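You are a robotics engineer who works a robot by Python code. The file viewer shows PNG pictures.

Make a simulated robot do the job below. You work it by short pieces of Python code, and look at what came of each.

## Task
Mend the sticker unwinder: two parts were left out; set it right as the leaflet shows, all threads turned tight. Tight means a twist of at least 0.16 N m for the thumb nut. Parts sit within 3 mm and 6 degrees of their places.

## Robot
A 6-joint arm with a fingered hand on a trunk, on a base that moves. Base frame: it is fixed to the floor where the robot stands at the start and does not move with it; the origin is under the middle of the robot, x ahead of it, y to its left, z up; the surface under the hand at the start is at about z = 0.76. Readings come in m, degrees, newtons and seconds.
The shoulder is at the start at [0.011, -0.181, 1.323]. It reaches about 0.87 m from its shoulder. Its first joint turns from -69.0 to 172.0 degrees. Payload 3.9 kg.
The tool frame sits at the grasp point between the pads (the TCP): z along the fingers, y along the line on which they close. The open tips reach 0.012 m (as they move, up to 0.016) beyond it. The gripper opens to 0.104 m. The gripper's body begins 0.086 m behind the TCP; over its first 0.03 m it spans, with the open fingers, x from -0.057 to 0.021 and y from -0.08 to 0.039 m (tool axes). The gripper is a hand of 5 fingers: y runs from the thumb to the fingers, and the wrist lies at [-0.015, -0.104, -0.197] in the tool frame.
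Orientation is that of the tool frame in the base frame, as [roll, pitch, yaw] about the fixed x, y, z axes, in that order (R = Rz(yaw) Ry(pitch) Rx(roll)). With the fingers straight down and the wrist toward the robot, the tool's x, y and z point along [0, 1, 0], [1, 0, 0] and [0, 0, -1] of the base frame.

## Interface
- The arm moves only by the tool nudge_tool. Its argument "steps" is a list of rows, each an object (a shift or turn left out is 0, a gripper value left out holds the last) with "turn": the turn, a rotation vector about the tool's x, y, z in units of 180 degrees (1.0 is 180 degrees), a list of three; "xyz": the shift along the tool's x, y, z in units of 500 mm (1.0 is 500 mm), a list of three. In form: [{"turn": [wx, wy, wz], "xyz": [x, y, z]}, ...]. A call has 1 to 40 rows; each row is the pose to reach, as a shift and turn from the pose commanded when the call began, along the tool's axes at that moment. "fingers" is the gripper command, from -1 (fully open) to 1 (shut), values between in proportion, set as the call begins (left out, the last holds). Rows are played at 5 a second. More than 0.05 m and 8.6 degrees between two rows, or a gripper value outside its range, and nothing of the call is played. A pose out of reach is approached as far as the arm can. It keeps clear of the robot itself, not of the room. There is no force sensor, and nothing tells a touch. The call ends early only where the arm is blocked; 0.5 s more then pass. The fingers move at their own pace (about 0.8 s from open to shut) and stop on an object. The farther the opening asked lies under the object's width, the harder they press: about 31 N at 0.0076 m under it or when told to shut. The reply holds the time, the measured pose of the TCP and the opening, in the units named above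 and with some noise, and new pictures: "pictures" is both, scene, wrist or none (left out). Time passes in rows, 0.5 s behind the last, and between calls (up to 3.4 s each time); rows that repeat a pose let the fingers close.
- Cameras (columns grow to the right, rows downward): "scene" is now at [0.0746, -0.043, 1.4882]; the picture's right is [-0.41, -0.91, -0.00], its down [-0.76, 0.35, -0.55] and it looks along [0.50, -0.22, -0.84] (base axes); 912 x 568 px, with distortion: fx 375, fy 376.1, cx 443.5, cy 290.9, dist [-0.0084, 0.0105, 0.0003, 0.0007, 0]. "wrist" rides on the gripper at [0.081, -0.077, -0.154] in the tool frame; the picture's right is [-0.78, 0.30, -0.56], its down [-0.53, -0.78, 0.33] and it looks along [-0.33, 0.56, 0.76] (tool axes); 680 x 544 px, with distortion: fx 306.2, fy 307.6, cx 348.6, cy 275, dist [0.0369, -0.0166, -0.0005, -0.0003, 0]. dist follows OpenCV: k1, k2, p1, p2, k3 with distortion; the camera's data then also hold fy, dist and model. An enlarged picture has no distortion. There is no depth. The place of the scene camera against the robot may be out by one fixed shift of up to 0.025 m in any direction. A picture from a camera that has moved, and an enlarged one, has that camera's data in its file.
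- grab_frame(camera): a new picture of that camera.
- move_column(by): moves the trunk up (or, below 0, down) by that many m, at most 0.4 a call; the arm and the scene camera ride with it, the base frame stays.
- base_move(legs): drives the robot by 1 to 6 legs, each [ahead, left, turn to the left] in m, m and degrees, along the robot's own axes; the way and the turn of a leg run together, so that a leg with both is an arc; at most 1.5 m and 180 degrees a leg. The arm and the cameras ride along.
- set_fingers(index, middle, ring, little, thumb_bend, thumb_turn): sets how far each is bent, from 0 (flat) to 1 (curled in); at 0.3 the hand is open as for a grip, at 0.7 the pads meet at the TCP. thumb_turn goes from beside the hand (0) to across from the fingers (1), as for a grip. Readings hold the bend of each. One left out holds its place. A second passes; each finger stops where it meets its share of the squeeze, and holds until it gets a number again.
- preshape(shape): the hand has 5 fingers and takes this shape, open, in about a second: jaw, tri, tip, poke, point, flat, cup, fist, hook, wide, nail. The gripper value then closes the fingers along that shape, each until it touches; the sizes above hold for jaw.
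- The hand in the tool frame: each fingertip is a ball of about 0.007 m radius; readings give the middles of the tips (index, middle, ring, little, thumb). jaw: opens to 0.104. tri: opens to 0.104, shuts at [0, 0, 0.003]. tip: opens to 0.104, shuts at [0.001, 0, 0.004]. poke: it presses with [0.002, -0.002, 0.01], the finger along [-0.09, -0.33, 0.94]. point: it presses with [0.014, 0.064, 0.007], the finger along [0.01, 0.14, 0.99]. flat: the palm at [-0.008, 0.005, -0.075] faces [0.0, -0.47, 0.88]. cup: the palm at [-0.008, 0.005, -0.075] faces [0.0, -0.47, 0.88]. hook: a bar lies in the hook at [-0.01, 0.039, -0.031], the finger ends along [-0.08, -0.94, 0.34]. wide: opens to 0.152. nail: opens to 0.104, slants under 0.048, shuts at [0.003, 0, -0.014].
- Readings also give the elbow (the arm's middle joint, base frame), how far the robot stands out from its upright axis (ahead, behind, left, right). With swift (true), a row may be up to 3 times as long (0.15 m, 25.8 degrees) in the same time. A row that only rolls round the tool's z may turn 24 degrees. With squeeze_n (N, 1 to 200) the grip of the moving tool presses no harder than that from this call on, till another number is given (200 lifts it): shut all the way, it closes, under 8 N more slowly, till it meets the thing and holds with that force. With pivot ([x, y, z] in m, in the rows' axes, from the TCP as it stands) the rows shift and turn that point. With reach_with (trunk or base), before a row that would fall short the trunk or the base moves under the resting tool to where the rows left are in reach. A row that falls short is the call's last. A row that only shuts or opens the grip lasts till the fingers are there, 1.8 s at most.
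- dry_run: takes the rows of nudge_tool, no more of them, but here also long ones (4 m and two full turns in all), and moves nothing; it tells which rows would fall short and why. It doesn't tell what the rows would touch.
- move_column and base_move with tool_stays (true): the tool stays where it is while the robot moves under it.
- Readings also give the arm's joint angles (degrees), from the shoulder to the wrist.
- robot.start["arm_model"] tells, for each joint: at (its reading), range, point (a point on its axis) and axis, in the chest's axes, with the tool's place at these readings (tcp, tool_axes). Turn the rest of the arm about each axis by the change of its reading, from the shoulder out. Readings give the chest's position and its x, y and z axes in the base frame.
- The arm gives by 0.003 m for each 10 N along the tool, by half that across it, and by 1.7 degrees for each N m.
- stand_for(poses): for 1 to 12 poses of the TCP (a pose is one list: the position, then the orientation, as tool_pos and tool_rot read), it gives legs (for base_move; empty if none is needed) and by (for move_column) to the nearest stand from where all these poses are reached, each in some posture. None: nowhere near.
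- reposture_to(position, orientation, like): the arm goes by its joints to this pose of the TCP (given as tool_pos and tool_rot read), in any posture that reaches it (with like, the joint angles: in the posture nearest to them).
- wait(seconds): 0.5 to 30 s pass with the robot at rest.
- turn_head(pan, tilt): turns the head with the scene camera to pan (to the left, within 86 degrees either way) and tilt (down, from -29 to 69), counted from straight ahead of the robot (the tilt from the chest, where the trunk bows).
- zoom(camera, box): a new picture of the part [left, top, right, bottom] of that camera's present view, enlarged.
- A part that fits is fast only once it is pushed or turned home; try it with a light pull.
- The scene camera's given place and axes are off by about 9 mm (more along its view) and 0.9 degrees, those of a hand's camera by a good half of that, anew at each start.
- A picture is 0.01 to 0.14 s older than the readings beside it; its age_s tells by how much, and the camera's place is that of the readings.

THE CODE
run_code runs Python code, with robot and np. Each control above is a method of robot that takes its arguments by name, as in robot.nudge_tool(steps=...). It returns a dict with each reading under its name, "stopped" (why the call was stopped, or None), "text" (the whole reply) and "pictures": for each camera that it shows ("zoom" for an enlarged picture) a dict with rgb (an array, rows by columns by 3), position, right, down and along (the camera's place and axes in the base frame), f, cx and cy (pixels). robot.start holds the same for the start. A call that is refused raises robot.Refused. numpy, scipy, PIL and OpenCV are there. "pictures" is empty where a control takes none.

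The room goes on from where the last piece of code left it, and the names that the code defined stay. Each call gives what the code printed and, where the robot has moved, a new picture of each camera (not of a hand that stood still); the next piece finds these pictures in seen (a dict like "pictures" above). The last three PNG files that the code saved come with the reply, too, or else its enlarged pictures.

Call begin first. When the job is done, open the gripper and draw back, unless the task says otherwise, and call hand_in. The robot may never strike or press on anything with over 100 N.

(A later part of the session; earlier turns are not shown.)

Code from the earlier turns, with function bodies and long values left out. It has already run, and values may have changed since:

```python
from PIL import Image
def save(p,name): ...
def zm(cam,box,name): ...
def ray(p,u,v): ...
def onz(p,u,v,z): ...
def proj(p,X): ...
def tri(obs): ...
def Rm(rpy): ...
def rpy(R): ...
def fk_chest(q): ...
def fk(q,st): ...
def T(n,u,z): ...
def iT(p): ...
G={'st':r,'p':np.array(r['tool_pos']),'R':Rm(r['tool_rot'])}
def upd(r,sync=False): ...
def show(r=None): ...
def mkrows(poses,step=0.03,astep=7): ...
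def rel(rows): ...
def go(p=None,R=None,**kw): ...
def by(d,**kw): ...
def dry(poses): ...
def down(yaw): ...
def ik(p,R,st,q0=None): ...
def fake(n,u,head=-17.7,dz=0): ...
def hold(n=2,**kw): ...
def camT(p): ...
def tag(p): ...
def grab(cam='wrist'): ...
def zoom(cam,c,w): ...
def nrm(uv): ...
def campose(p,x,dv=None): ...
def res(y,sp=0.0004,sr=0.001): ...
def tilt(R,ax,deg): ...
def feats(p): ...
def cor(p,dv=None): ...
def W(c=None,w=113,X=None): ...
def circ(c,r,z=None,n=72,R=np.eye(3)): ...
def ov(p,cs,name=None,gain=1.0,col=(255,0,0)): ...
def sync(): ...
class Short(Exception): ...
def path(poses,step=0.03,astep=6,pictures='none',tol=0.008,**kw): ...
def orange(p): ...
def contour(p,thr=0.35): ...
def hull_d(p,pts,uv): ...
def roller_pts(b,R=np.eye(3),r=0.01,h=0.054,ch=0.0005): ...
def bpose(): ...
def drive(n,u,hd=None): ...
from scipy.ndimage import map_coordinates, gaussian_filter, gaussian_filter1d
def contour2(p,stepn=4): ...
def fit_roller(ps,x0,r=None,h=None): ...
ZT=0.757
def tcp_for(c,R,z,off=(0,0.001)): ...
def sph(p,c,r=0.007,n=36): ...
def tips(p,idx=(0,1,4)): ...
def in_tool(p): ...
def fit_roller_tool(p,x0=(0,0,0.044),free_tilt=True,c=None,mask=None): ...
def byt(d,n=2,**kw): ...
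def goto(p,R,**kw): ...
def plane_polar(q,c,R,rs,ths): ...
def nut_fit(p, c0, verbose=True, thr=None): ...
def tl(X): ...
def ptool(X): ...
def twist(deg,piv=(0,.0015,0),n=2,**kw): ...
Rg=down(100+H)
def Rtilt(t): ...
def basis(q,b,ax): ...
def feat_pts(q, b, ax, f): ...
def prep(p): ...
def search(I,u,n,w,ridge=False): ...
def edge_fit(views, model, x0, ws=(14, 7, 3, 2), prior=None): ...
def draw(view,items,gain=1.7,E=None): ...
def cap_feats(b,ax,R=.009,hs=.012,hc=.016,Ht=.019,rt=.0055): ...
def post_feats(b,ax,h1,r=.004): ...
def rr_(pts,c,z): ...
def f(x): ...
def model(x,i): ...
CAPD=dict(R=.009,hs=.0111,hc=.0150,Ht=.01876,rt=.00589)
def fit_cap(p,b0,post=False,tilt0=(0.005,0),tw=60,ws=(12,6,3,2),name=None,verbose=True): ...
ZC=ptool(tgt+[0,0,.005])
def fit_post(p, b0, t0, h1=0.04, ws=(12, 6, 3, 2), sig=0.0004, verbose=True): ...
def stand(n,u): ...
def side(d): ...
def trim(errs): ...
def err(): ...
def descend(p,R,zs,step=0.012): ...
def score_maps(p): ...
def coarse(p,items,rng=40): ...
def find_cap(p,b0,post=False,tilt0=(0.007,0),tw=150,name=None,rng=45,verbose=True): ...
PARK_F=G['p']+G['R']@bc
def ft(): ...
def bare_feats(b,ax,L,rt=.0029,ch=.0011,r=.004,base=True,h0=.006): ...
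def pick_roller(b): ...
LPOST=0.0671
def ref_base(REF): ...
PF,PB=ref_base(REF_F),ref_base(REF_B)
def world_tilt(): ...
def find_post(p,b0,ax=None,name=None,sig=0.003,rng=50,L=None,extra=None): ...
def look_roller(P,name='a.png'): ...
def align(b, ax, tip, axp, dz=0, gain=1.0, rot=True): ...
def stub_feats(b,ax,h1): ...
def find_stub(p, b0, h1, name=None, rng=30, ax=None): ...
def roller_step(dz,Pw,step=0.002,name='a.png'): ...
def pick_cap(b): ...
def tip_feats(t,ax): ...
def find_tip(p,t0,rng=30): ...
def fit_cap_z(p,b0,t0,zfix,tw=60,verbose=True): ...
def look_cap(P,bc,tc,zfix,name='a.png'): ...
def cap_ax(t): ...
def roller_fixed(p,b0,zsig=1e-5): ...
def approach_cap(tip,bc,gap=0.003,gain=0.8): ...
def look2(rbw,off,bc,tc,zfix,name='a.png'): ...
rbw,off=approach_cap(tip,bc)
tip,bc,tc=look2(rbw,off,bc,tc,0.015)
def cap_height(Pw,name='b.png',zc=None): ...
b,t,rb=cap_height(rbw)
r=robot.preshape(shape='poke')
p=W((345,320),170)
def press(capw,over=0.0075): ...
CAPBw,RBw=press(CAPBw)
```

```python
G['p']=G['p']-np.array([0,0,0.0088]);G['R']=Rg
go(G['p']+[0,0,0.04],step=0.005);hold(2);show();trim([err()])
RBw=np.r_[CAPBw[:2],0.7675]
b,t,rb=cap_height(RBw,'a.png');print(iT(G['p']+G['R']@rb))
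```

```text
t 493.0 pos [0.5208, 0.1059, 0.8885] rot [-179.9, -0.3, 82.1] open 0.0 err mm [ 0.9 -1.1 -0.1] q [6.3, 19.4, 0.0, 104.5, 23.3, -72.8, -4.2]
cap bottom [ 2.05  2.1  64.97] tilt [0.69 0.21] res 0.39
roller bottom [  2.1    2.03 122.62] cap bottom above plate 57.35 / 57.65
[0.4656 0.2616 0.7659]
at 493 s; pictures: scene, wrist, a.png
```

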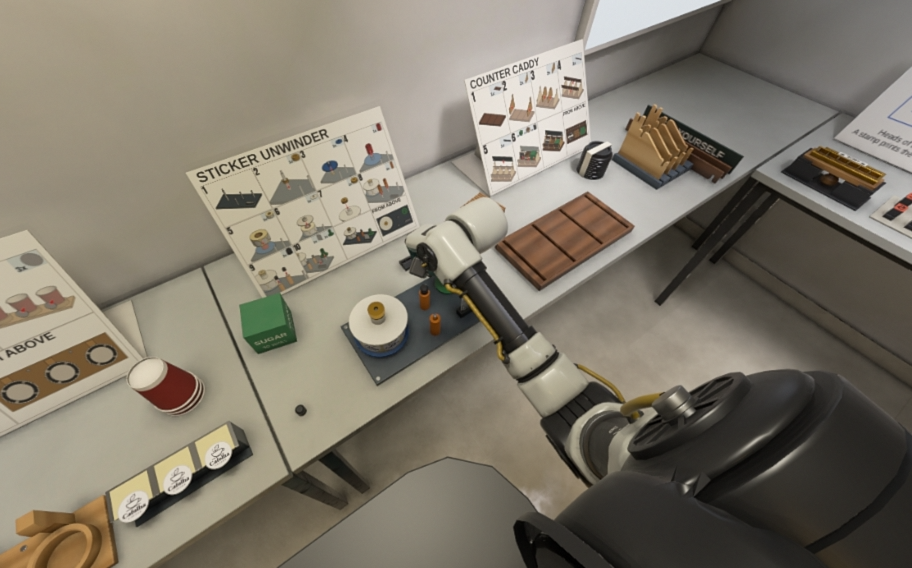

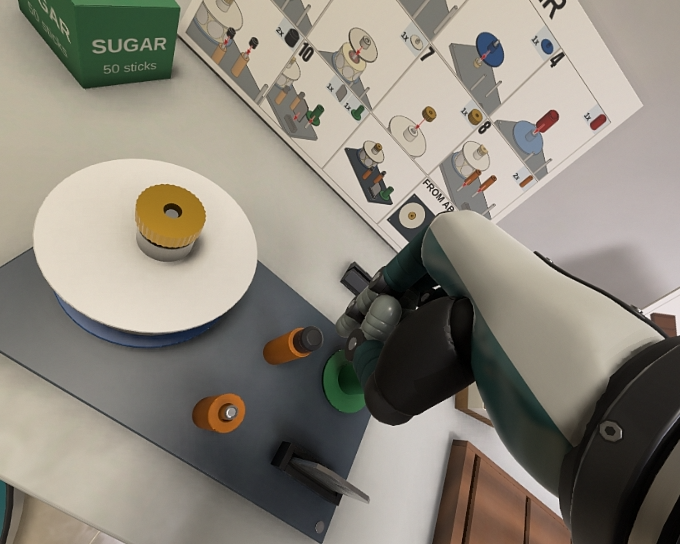

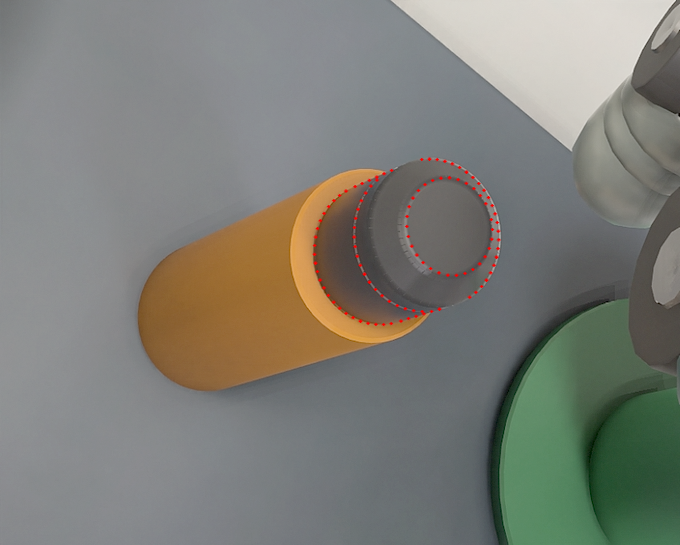

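```python
go(np.r_[G['p'][:2],0.94],step=0.015);goto(T(0.41,0.27,0.94),Rg,step=0.02)
r=robot.preshape(shape='tri');G['st']=r;hold(4,fingers=0.3,squeeze_n=7);print(G['st']['opening'],G['st']['fingertips'])
stand(-0.02,0.885);print(iT(G['p']))
print(dry([(tcp_for(PARK_F,Rg,0.90),Rg),(tcp_for(PARK_F,Rg,0.77),Rg)]))
descend(tcp_for(PARK_F,Rg,0.9),Rg,[0.90,0.85,0.82,0.80],step=0.02);show()
c0=tl(np.r_[PARK_F[:2],ZT]);p=W(ptool(c0+[0,0,-.005]));b,t=find_cap(p,c0,tw=1000,name='b.png',rng=70);print(c0)
```

```text
0.0375 [[0.0092, 0.0247, 0.0044], [-0.0088, 0.0245, 0.0045], [-0.0247, -0.0061, -0.0563], [-0.0366, -0.0085, -0.0615], [0.0, -0.0251, 0.0036]]
None [-0.0208  0.8901  0.3   ]
[0.4026 0.5971 0.9427]
every row is in reach
fingertips at the last pose, as now bent (base frame): [[0.583, 0.439, 0.765], [0.581, 0.421, 0.765], [0.547, 0.409, 0.825], [0.545, 0.398, 0.831], [0.532, 0.437, 0.766]]
errs [[0.5, -1.8, -1.4], [-0.6, -2.0, -0.2], [-0.3, -0.5, -1.0], [-1.7, -0.8, -1.0]]
t 506.7 pos [0.5564, 0.4341, 0.799] rot [180.0, -0.3, 82.0] open 0.0375 err mm [-0.8  0.3 -0.3] q [-5.7, 18.5, 0.0, 100.8, 22.8, -57.7, -7.0]
cap bottom [ 0.31  2.4  43.23] tilt [ 0.4  -0.01] res 0.44
[0.0012 0.0017 0.0423]
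at 507 s; pictures: scene, wrist, b.png
```

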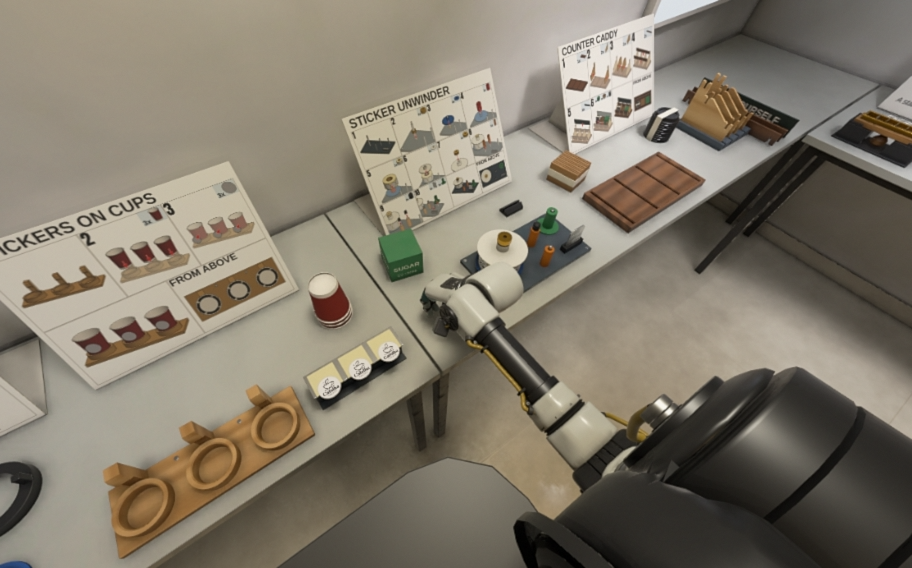

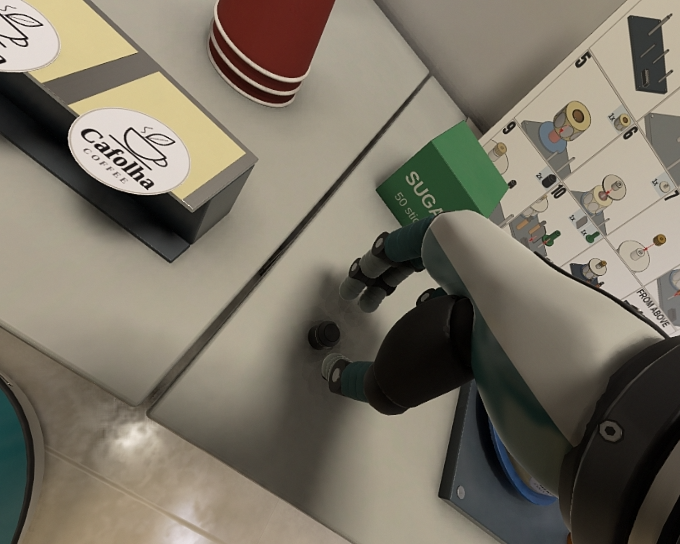

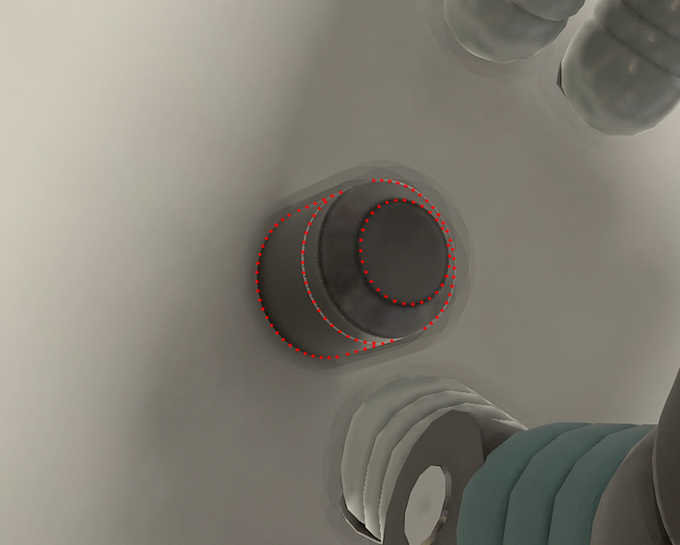

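```python
def pick_cap(b):
    tgt=np.array([-0.0005,0.0011,0.0166])
    byt([b[0]-tgt[0],b[1]-tgt[1],0]);go(G['p']+G['R']@np.array([0,0,b[2]-tgt[2]-0.003]),step=0.008);hold(2,fingers=0.48)
    p=W(ZC);b,t=find_cap(p,tgt+[0,0,.003],tw=1000);byt((b-tgt)*[.7,.7,1]);hold(1)
    for i in range(3):
        p=W(ZC);b,t=find_cap(p,tgt,tw=1000);print(np.round(err()*1e3,1),G['p'][2])
        if np.linalg.norm((b-tgt)*[1,1,.4])<0.0006 or i==2: break
        byt((b-tgt)*[.7,.7,.3]);hold(1)
    assert np.linalg.norm((b-tgt)*[1,1,.5])<0.002
    zb=b[2]
    hold(1,fingers=1,squeeze_n=6);r=hold(3);print(r['opening'],ft())
    p=W(ZC);b,t=find_cap(p,b,tw=60)
    by([0,0,0.016],step=0.004);go(np.r_[G['p'][:2],0.86],step=0.015);hold(2);p=W(ZC);b,t=find_cap(p,b,tw=60,name='a.png');print(G['st']['opening'],ft())
    return b,t,zb
bc,tc,ZCB=pick_cap(b)
```

```text
cap bottom [ 0.3   0.83 19.78] tilt [0.4 0. ] res 0.61
cap bottom [-0.79  1.59 16.33] tilt [ 0.41 -0.  ] res 0.59
[-0.2 -0.9  0. ] 0.7724551305864013
0.0096 [  8.9  10.2   4.6  -8.1   8.3   3.9   0.7 -15.9   2.1]
cap bottom [-0.88  0.93 16.66] tilt [0.65 0.32] res 0.94
cap bottom [-0.04  0.04 14.45] tilt [ 1.21 -0.61] res 0.65
0.0088 [  8.9  10.2   4.6  -8.1   8.3   3.9   0.  -14.7   3.7]
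at 516 s; pictures: scene, wrist, a.png
```

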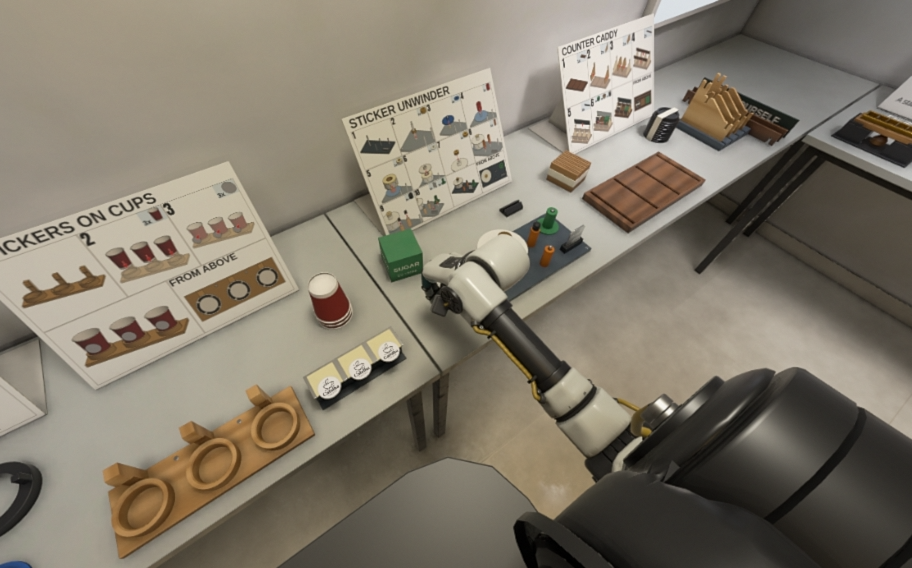

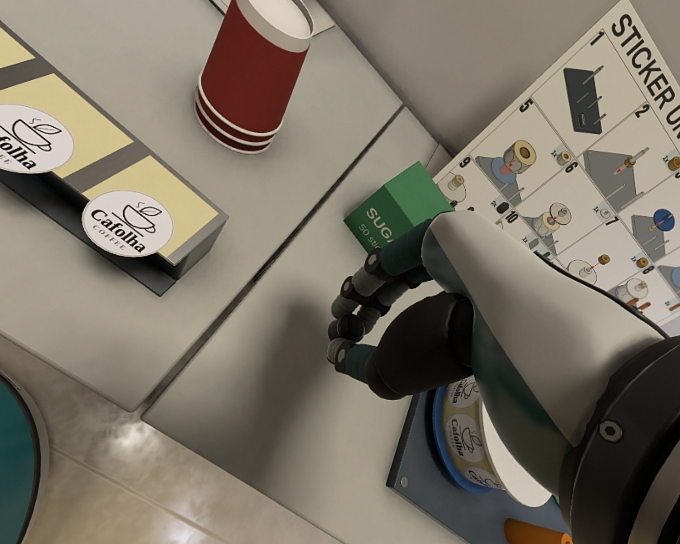

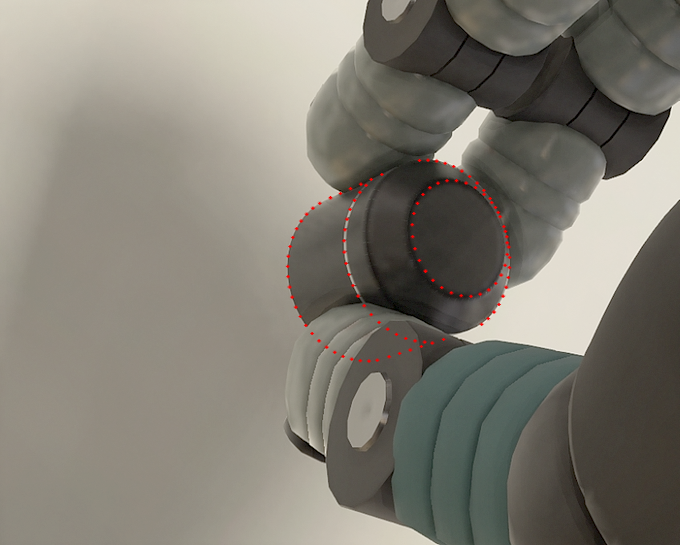

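```python
go(np.r_[G['p'][:2],0.94],step=0.02);hold(1)
stand(-0.015,0.56);print(iT(G['p']))
descend(tcp_for(PF,Rg,0.9,(0,0.0005)),Rg,[0.94,0.91,0.895,0.885],step=0.015);show()
tip,bc,tc=look_cap(PF,bc,tc,0.0148)
PFw=G['p']+G['R']@(tip-world_tilt()*LPOST)
axh=(cap_ax(tc)+world_tilt())/2;axh/=np.linalg.norm(axh)
pt,Rt=align(bc,axh,tip,world_tilt(),dz=tip[2]-bc[2]-0.023);goto(pt,Rt,step=0.005)
tip,bc,tc=look_cap(PFw,bc,tc,0.0148,'b.png');print(world_tilt(),cap_ax(tc))
```

```text
None [-0.0134  0.5571  0.1   ]
[0.403  0.2509 0.9391]
errs [[1.9, 1.7, -0.1], [1.4, 1.3, 0.1], [1.6, 2.0, 1.4], [0.8, 2.5, 2.1]]
t 526.4 pos [0.4637, 0.1452, 0.8871] rot [179.9, -0.4, 82.1] open 0.0086 err mm [-0.5  0.6  0.9] q [-5.2, 18.5, 0.0, 117.1, 20.4, -73.3, -0.9]
bottom [ -1.32   1.21 120.11] top [-1.3   1.52 64.11] tilt [ 0.32 -0.02] res 0.26
plate z by readings 118.1
tip [-0.66  1.5  51.81] res 0.5
cap bottom [-0.1 -0.  14.3] tilt [1.18 0.05] res 0.67
cap bottom [-0.26  0.26 14.8 ] tilt [1.3  0.39] res 0.67
bottom [ -0.43   0.08 105.12] top [-0.79  0.79 49.12] tilt [0.73 0.36] res 0.29
plate z by readings 104.9
tip [-0.49  1.24 37.7 ] res 0.53
cap bottom [-0.5   1.29 15.77] tilt [ 1.77 -0.07] res 0.91
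cap bottom [-0.1   0.52 14.8 ] tilt [ 2.76 -0.37] res 0.5
[-0.0034  0.0144 -0.9999] [ 0.0064  0.0482 -0.9988]
at 528 s; pictures: scene, wrist, a.png, b.png
```

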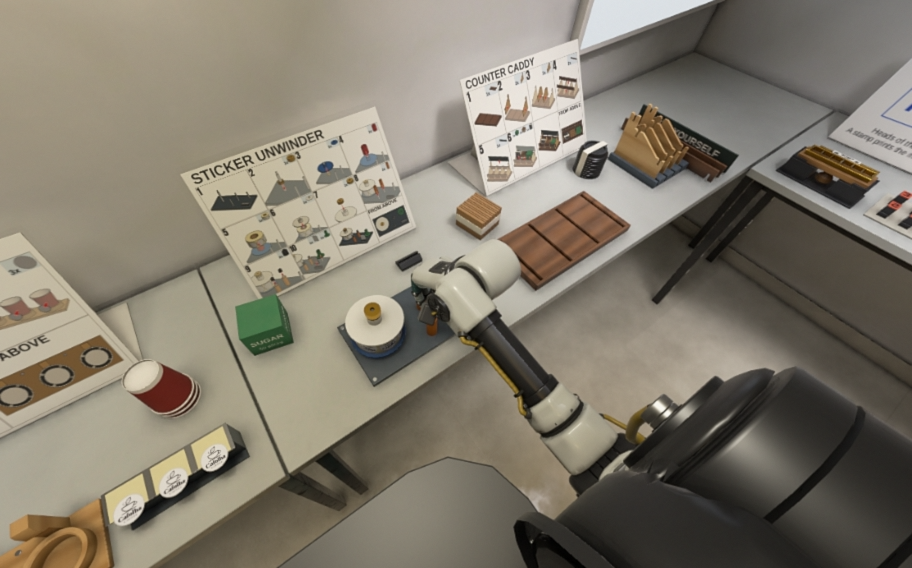

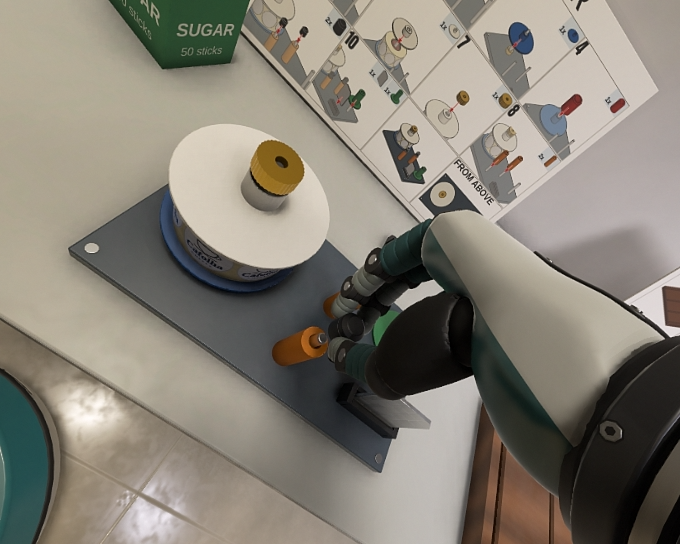

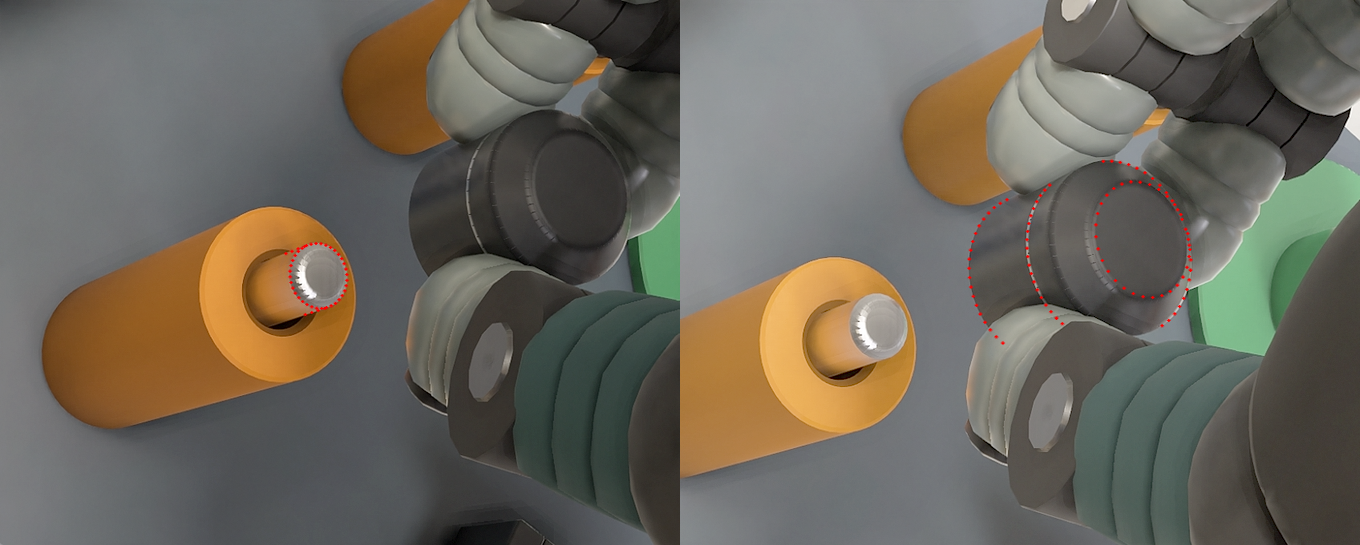

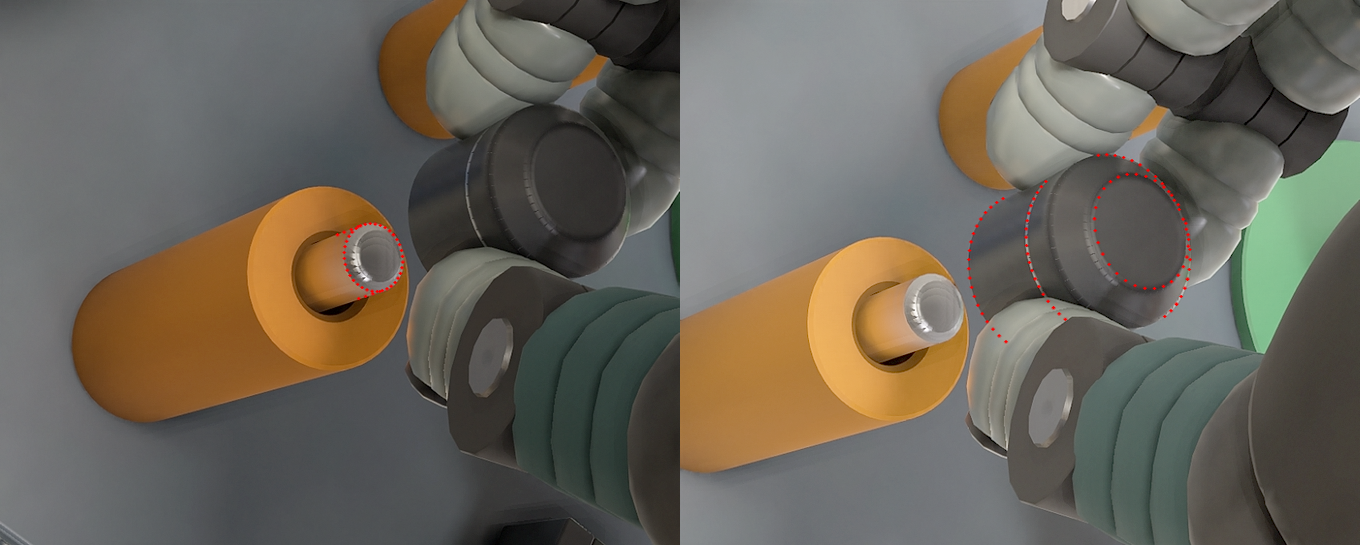

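```python
rbw,off=approach_cap(tip,bc,gain=0.7)
tip,bc,tc=look2(rbw,off,bc,tc,0.0148)
```

```text
cap bottom [-0.01  0.63 14.8 ] tilt [3.1 1.5] res 0.92
tip [ 0.21  0.37 17.8 ] free z diff -0.32 err [-0.8 -0.2 -0.3]
at 530 s; pictures: scene, wrist, a.png
```

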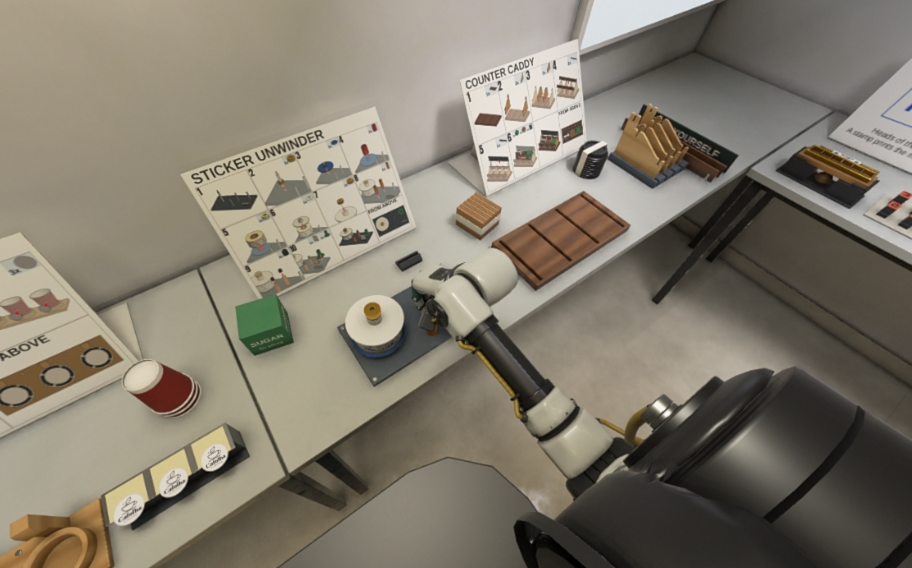

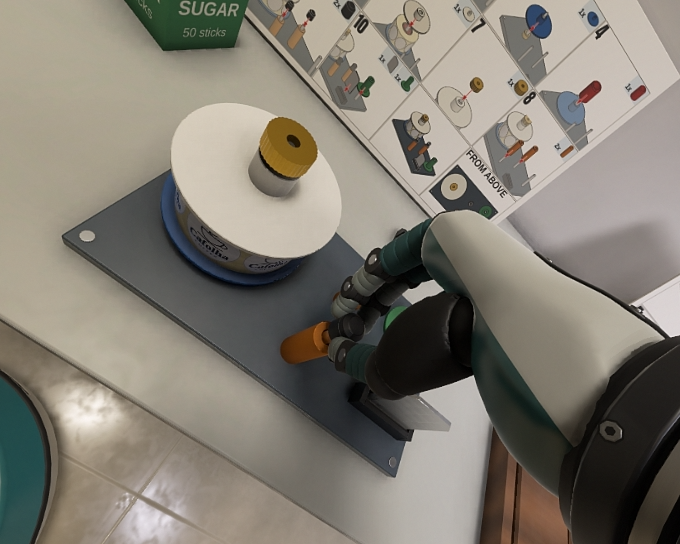

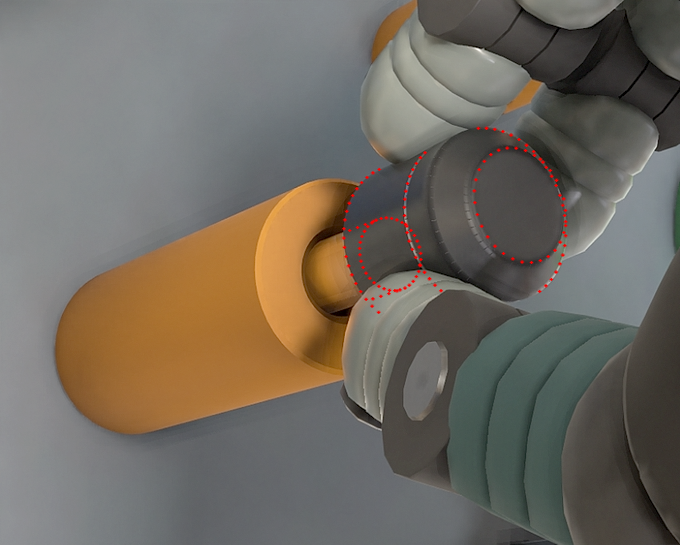

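```python
for i in range(5):
    by([0,0,-0.002]);hold(1);print(round(G['p'][2],4),G['st']['opening'])
    tip,b2,t2=look2(rbw,off,bc,tc,0.0148)
    if np.linalg.norm(b2-bc)>0.0015 or np.abs(np.degrees(t2)).max()>6 or err()[2]>0.0025: print('resist');break
```

```text
0.8503 0.0102
cap bottom [ 0.43  0.94 14.8 ] tilt [2.37 3.11] res 0.81
tip [ 0.06  1.56 15.8 ] free z diff 0.14 err [-2.5 -0.3 -0.9]
0.8483 0.0105
cap bottom [ 0.41  0.7  14.8 ] tilt [3.99 4.8 ] res 0.74
tip [ 0.31  0.73 13.8 ] free z diff 1.32 err [-2.   0.7 -0.3]
0.8463 0.0109
cap bottom [-2.29  2.7  14.8 ] tilt [-0.44  0.46] res 1.1
tip [ 0.62 -0.01 11.8 ] free z diff 2.34 err [-0.6 -0.9  1.5]
resist
at 532 s; pictures: scene, wrist, a.png
```

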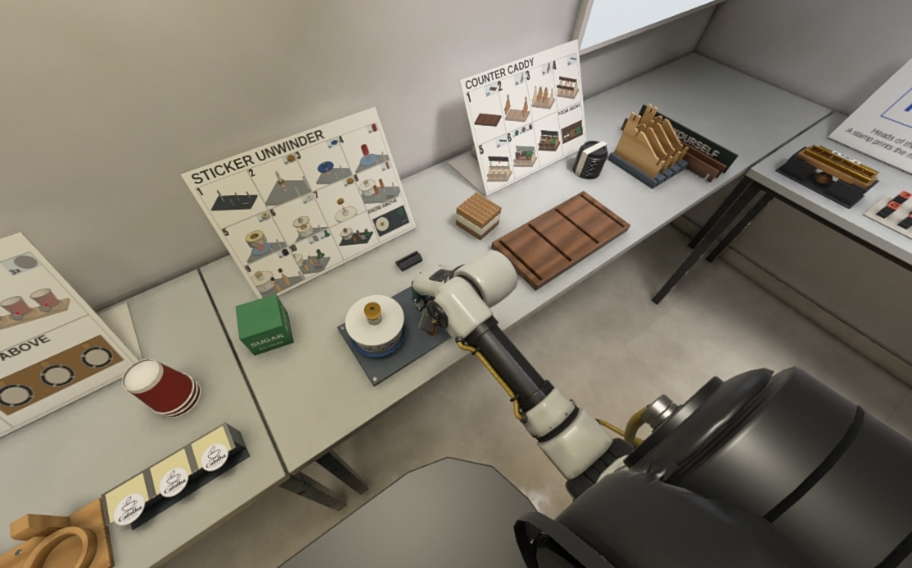

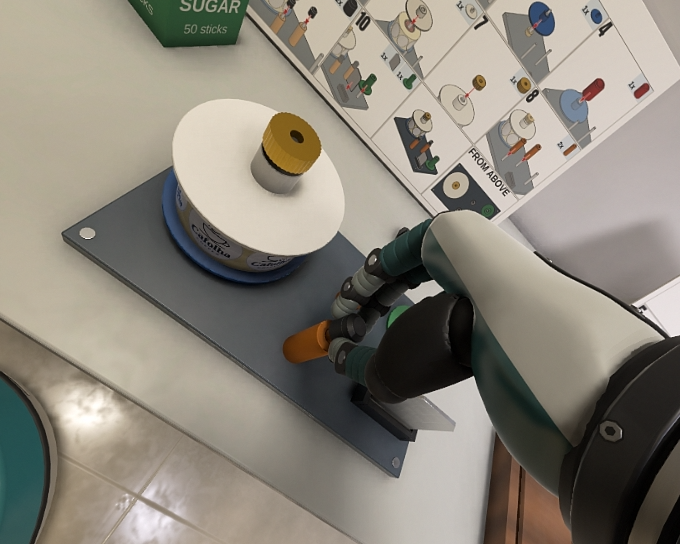

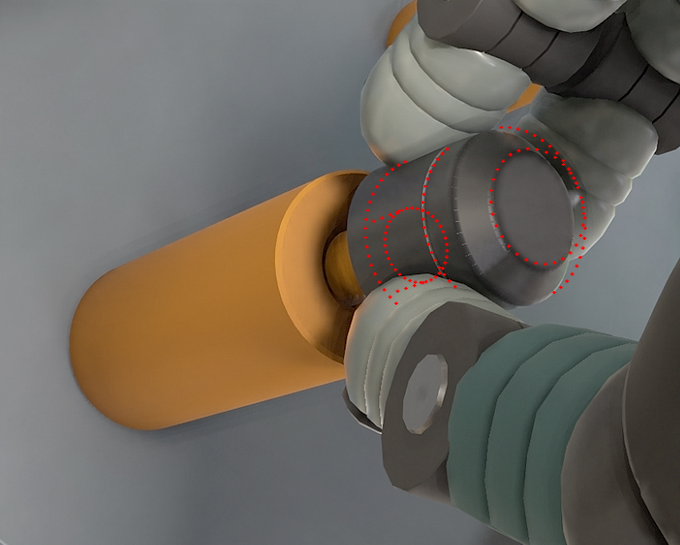

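```python
def cap_global(p,b0,zfix=None,name=None,tr=(-12,13,4)):
    q=in_tool(p);best=None;mid=np.array(b0)+[0,0,-.011]
    for tx in range(*tr):
        for ty in range(-20,21,4):
            t=np.radians([tx,ty]);ax=cap_ax(t);b=mid-ax*.011
            fs=cap_feats(b,ax,**CAPD);d,sc=coarse_c(p,fs,25)
            if best is None or sc>best[0]: best=(sc,t,onz(q,*(proj(q,b)+d),b[2]))
    sc,t,b=best
    def model(x,i):
        ax=Rtilt(x[3:5])[:,2];R=.009;b=x[:3]
        return [(b,ax,('arc',R,0,-85,25,20),False),(b,ax,('arc',R,CAPD['hs'],-80,35,20),True),(b,ax,('arc',R,CAPD['hc'],95,265,30),False),(b,ax,('arc',CAPD['rt'],CAPD['Ht'],-170,170,30),False),(b,ax,('side',R,.001,.014,-1,10),False)]
    x,e,E=edge_fit([p],model,np.r_[b,t],ws=(5,3,2),prior=lambda x:np.r_[((x[:3]+cap_ax(x[3:5])*.011)[2]-mid[2])/(0.0002 if zfix else 0.002)])
    print('cap bottom',np.round(x[:3]*1e3,2),'mid',np.round((x[:3]+cap_ax(x[3:5])*.011)*1e3,2),'tilt',np.round(np.degrees(x[3:5]),2),'res',round(e,2),'coarse',np.degrees(t))
    if name: Image.fromarray(draw(p,model(x,0))).save(name)
    return x[:3],x[3:5]
_SM={}
def coarse_c(p,items,rng=25):
    q=in_tool(p)
    if _SM.get('id') is not p['rgb']:
        pad=lambda A:np.pad(A,[(rng+1,rng+1),(rng+1,rng+1)]+[(0,0)]*(A.ndim-2));_SM['id']=p['rgb'];_SM['m']=list(map(pad,score_maps(p)))
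    gx,gy,hxx,hxy,hyy=_SM['m'];acc=np.zeros((2*rng+1,2*rng+1))
    for b,ax,f,rg in items:
        for u,n in zip(*feat_pts(q,b,ax,f)):
            x,y=int(round(u[0]))+1,int(round(u[1]))+1
            if not(1<=x<680 and 1<=y<544): continue
            sl=(slice(y,y+2*rng+1),slice(x,x+2*rng+1))
            if rg: v=np.clip(-(hxx[sl]*n[0]**2+2*hxy[sl]*n[0]*n[1]+hyy[sl]*n[1]**2),0,None)*2
            else: v=np.linalg.norm(gx[sl]*n[0]+gy[sl]*n[1],axis=-1)
            acc+=np.minimum(v,0.7)
    acc=gaussian_filter(acc,1.2);k=np.unravel_index(np.argmax(acc),acc.shape)
    return np.array([k[1]-rng,k[0]-rng]),acc.max()
p=W(ZC);cap_global(p,[0,0.0005,.0148],name='a.png')
by([0,0,0.027],step=0.003);hold(2);print(G['st']['opening'],ft())
p=W(ZC);bc,tc=cap_global(p,[0,0.0005,.0148],name='b.png');cap_global(p,[0,0.0005,.0148],zfix=True)
```

```text
cap bottom [ 0.92 -0.09 14.04] mid [-1.04  1.22  3.29] tilt [ 6.9  10.24] res 0.6 coarse [ 8. 12.]
0.0081 [  8.3   8.5   4.1  -9.6   7.7   3.7   0.1 -15.2   3. ]
cap bottom [-0.47  0.21 15.48] mid [-0.5   0.85  4.5 ] tilt [3.36 0.14] res 0.6 coarse [4. 0.]
cap bottom [-0.41  0.16 15.35] mid [-0.43  0.8   4.37] tilt [3.33 0.09] res 0.6 coarse [4. 0.]
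at 535 s; pictures: scene, wrist, a.png, b.png
```

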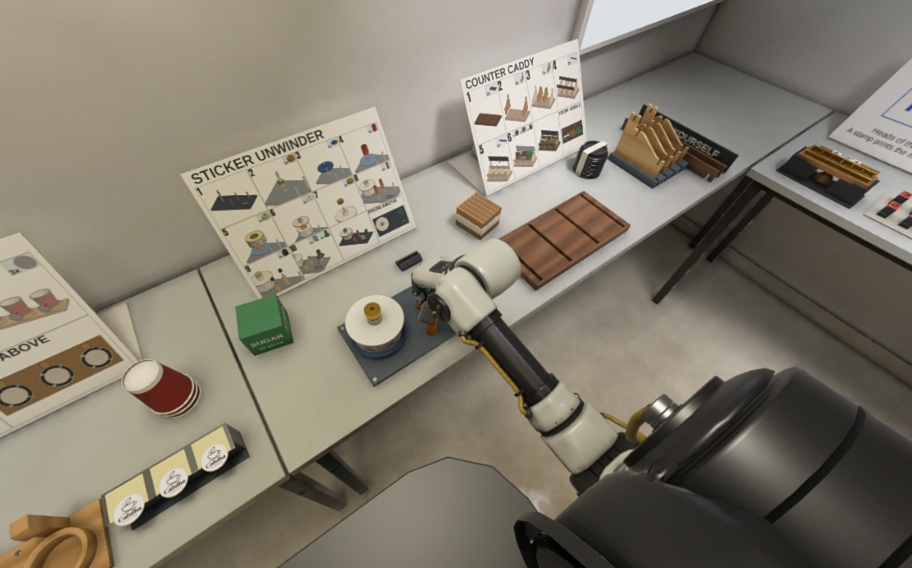

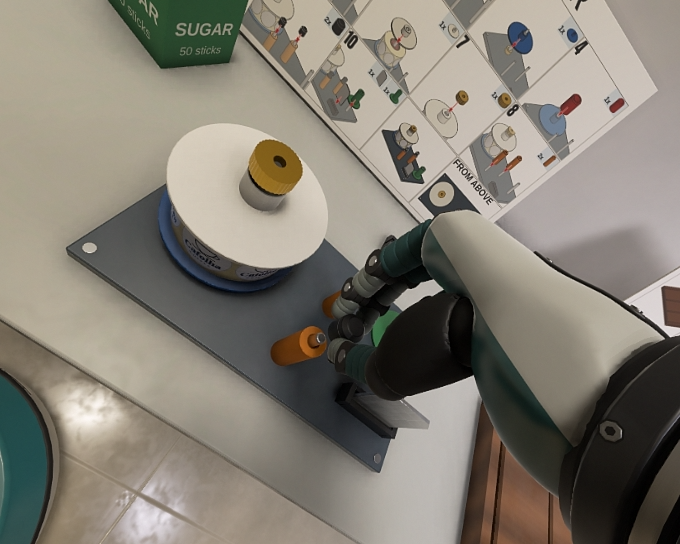

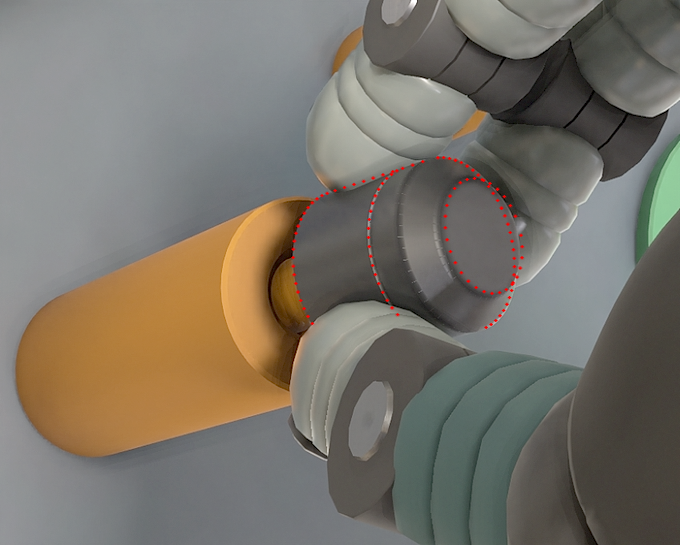

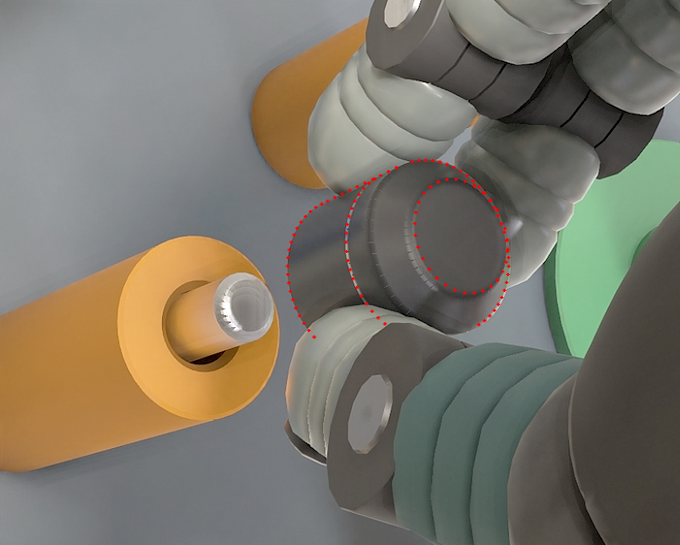

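```python
tip,bc,tc=look_cap(rbw,bc,tc,0.0148,'b.png')
BIAS=np.array([0.0007,-0.0007,0])
axh=0.7*cap_ax(tc)+0.3*world_tilt();axh/=np.linalg.norm(axh)
PFw=G['p']+G['R']@(tip-world_tilt()*LPOST)
pt,Rt=align(bc,axh,tip+BIAS,world_tilt(),dz=tip[2]-bc[2]-0.023);goto(pt,Rt,step=0.005)
tip,bc,tc=look_cap(PFw,bc,tc,0.0148,'b.png');print(world_tilt(),cap_ax(tc))
rbw,off=approach_cap(tip,bc-BIAS,gain=0.7,gap=0.005)
tip,bc,tc=look2(rbw,off,bc,tc,0.0148);print('true offset est',np.round((tip+BIAS-bc)*1e3,2))
```

```text
bottom [  0.72  -0.36 105.26] top [ 0.41  0.33 49.27] tilt [0.71 0.32] res 0.32
plate z by readings 105.9
tip [ 0.4   0.94 38.28] res 0.73
cap bottom [-0.53  0.26 15.65] tilt [3.42 0.22] res 0.68
cap bottom [-0.16 -0.1  14.8 ] tilt [3.08 0.13] res 0.62
bottom [ -0.59  -2.73 105.54] top [-0.85 -0.59 49.58] tilt [2.19 0.27] res 0.33
plate z by readings 104.8
tip [-0.49  0.02 37.89] res 0.73
cap bottom [-0.56  0.62 15.7 ] tilt [2.11 0.31] res 0.83
cap bottom [-0.15  0.02 14.8 ] tilt [2.48 0.27] res 0.61
[-0.0026  0.042  -0.9991] [-0.0047  0.0432 -0.9991]
cap bottom [-0.18  0.03 14.8 ] tilt [2.56 0.2 ] res 0.59
tip [-0.63 -0.65 19.81] free z diff 0.2 err [-2.7 -0.2 -1.3]
true offset est [ 0.25 -1.37  5.01]
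at 538 s; pictures: scene, wrist, b.png, a.png
```

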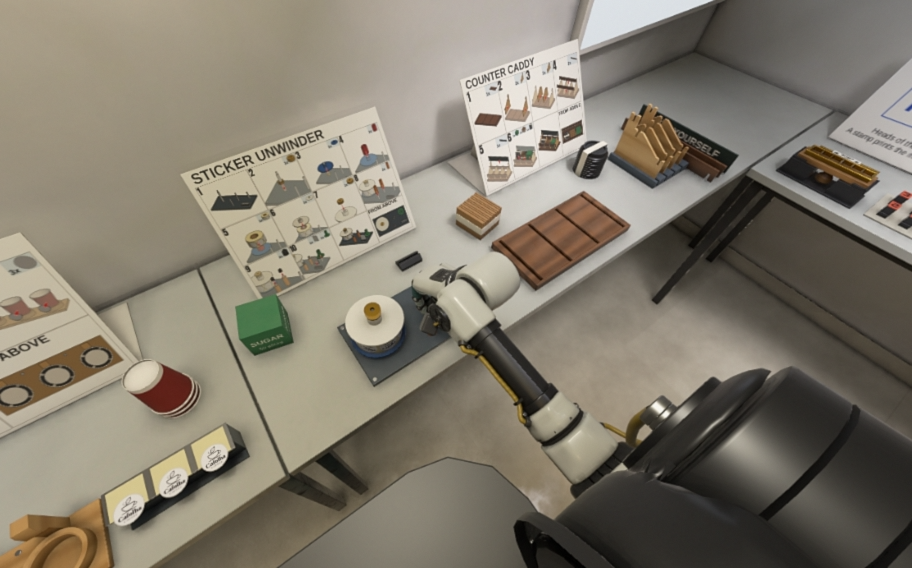

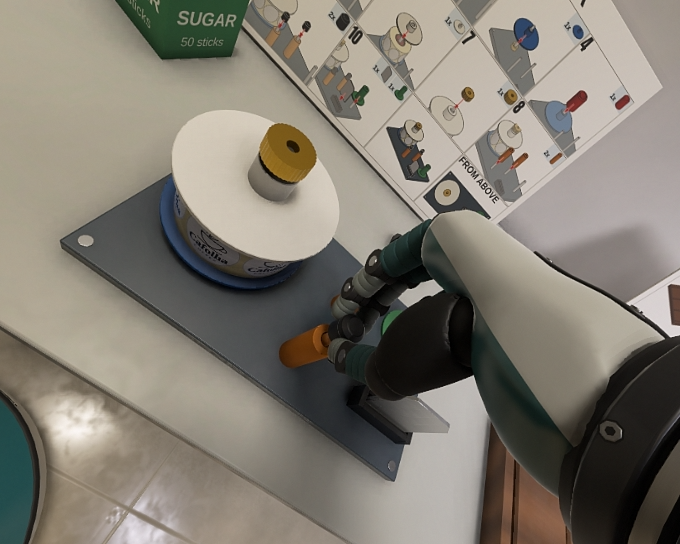

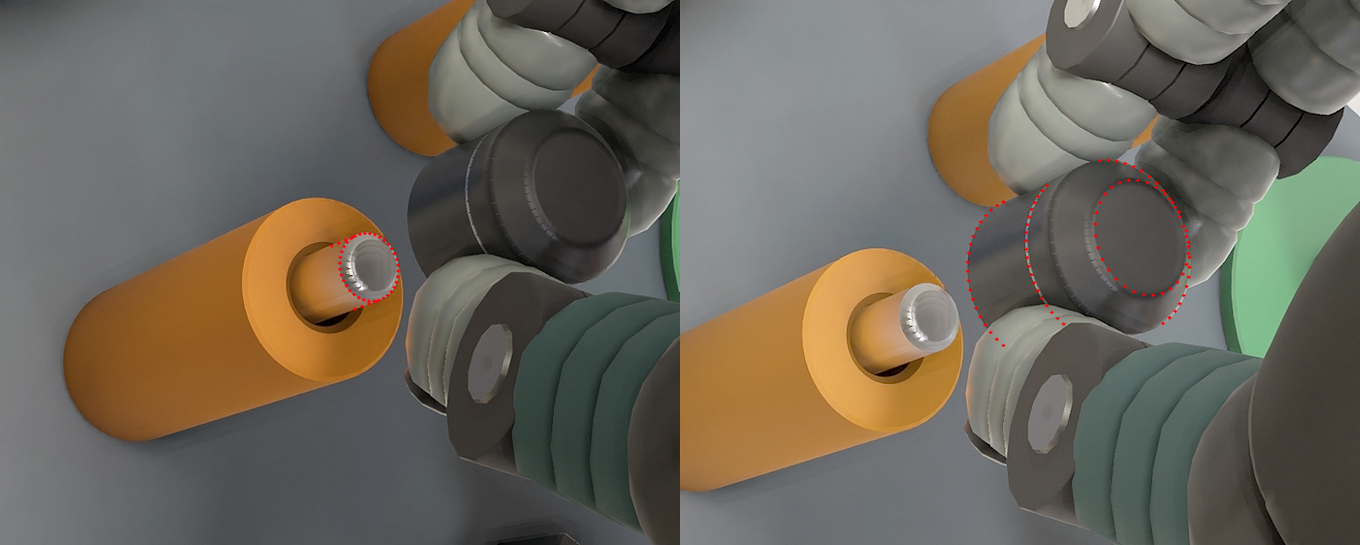

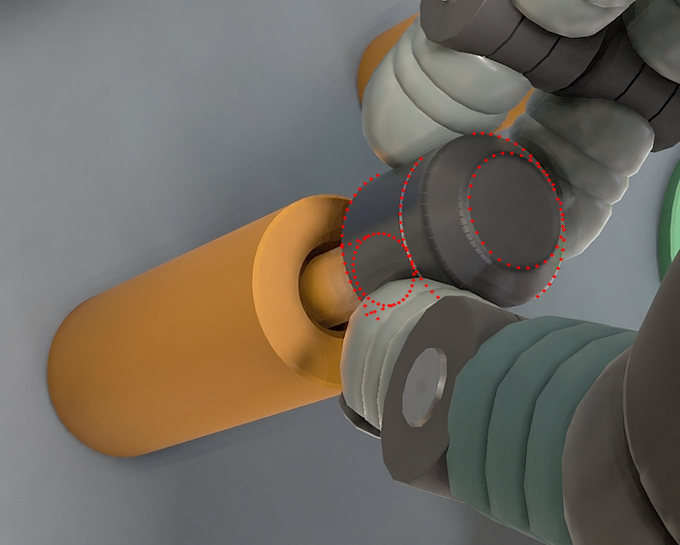

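```python
def offs(tip,bc):
    ax=world_tilt();on=tip+ax*((bc[2]-tip[2])/ax[2]);return (on+BIAS-bc)*[1,1,0]
for i in range(4):
    d=offs(tip,bc);gap=tip[2]-bc[2];print('offset',np.round(d*1e3,2),'gap',round(gap*1e3,1))
    if gap<0.0026 and np.linalg.norm(d)<0.0005: break
    dz=min(0.0013,max(gap-0.0024,0))
    go(G['p']+G['R']@(d*0.6)-[0,0,dz]);hold(2)
    tip,bc,tc=look2(rbw,off,bc,tc,0.0148)
print(np.round(offs(tip,bc)*1e3,2))
```

```text
offset [ 0.23 -1.16  0.  ] gap 5.0
cap bottom [-0.18  0.02 14.8 ] tilt [2.67 0.19] res 0.57
tip [-1.66  0.06 18.51] free z diff 0.09 err [-1.2  0.6 -2.2]
offset [-0.79 -0.5   0.  ] gap 3.7
cap bottom [-0.18 -0.07 14.8 ] tilt [2.99 0.18] res 0.58
tip [-0.97  0.32 17.21] free z diff 0.6 err [-2.  -0.2 -0.6]
offset [-0.09 -0.2   0.  ] gap 2.4
[-0.09 -0.2   0.  ]
at 541 s; pictures: scene, wrist, a.png
```

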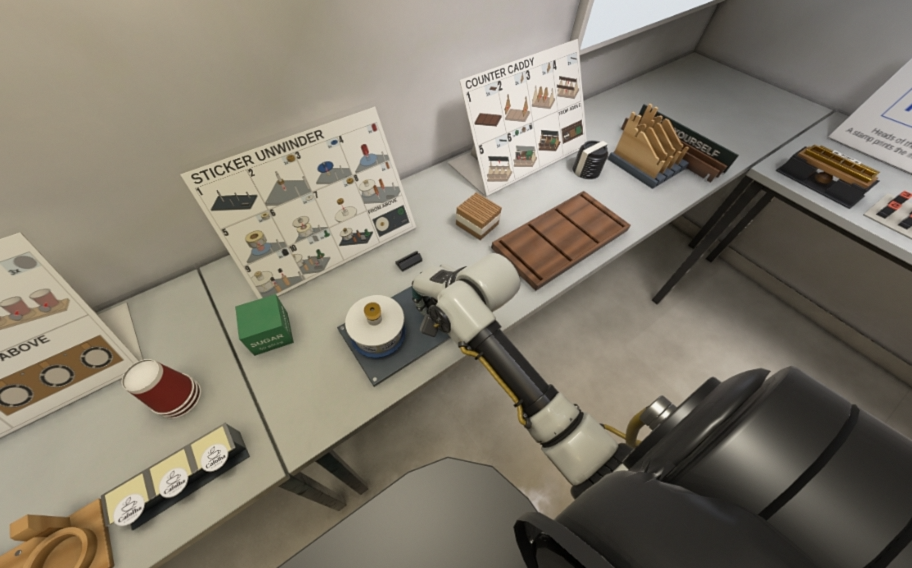

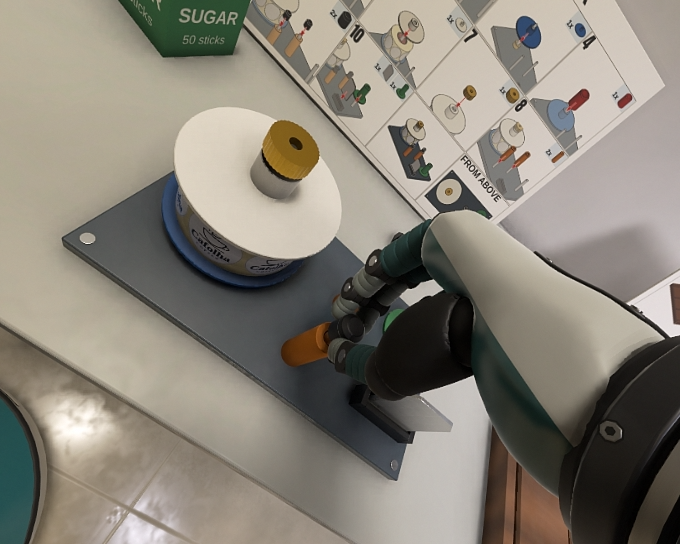

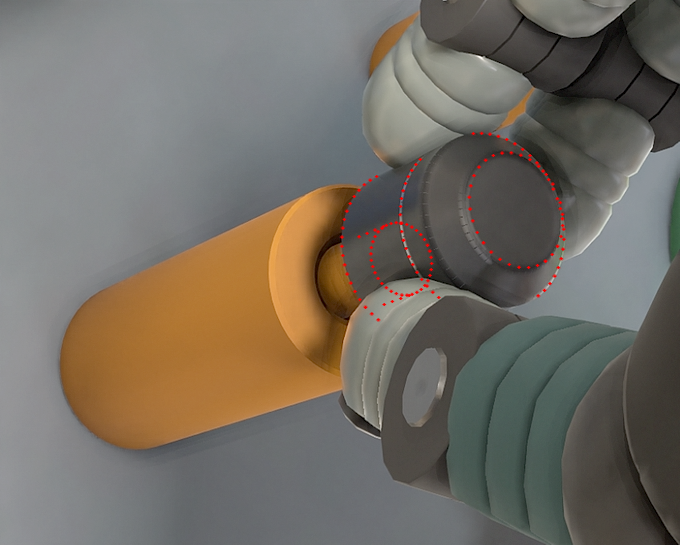

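```python
b_0,t_0=bc.copy(),tc.copy()
for i in range(7):
    by([0,0,-0.0014]);hold(1);print(round(G['p'][2],4),G['st']['opening'])
    tip,b2,t2=look2(rbw,off,bc,tc,0.0148);print('   offset',np.round(offs(tip,b2)*1e3,2))
    if np.linalg.norm(b2-b_0)>0.0015 or np.abs(np.degrees(t2-t_0)).max()>4 or err()[2]>0.0025: print('resist');break
```

```text
0.8507 0.0081
cap bottom [-0.12 -0.06 14.8 ] tilt [2.99 0.65] res 0.66
tip [-0.77 -0.01 15.81] free z diff 0.74 err [-1.5 -0.1 -0.3]
   offset [ 0.05 -0.61  0.  ]
0.8493 0.008
cap bottom [-0.2   0.12 14.8 ] tilt [2.38 0.21] res 0.65
tip [-1.06  0.41 14.42] free z diff 1.19 err [-1.8  0.8 -1.4]
   offset [-0.15 -0.42  0.  ]
0.8479 0.0077
cap bottom [ 0.17 -0.55 14.8 ] tilt [3.48 2.23] res 0.61
tip [-0.91  0.16 13.02] free z diff 0.79 err [-1.4 -0.2 -1.8]
   offset [-0.38 -0.07  0.  ]
0.8465 0.0076
cap bottom [ 0.35 -0.67 14.8 ] tilt [3.34 2.93] res 0.51
tip [-0.84  0.11 11.62] free z diff 0.94 err [-0.6 -1.3 -0.9]
   offset [-0.48 -0.05  0.  ]
0.8451 0.0076
cap bottom [ 0.12 -0.5  14.8 ] tilt [2.74 1.37] res 0.56
tip [-1.08  0.46 10.22] free z diff 0.61 err [-1.3 -0.7 -1.3]
   offset [-0.49  0.07  0.  ]
0.8437 0.0076
cap bottom [ 0.03 -0.41 14.8 ] tilt [2.28 0.79] res 0.71
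tip [-0.94  0.42  8.82] free z diff 1.34 err [-1.6  0.6 -1.1]
   offset [-0.25 -0.13  0.  ]
0.8423 0.0076
cap bottom [ 0.14 -0.26 14.8 ] tilt [2.2 0.6] res 0.66
tip [-0.63  0.78  7.42] free z diff 1.29 err [-2.1 -0.7 -0.9]
   offset [-0.05  0.04  0.  ]
at 547 s; pictures: scene, wrist, a.png
```

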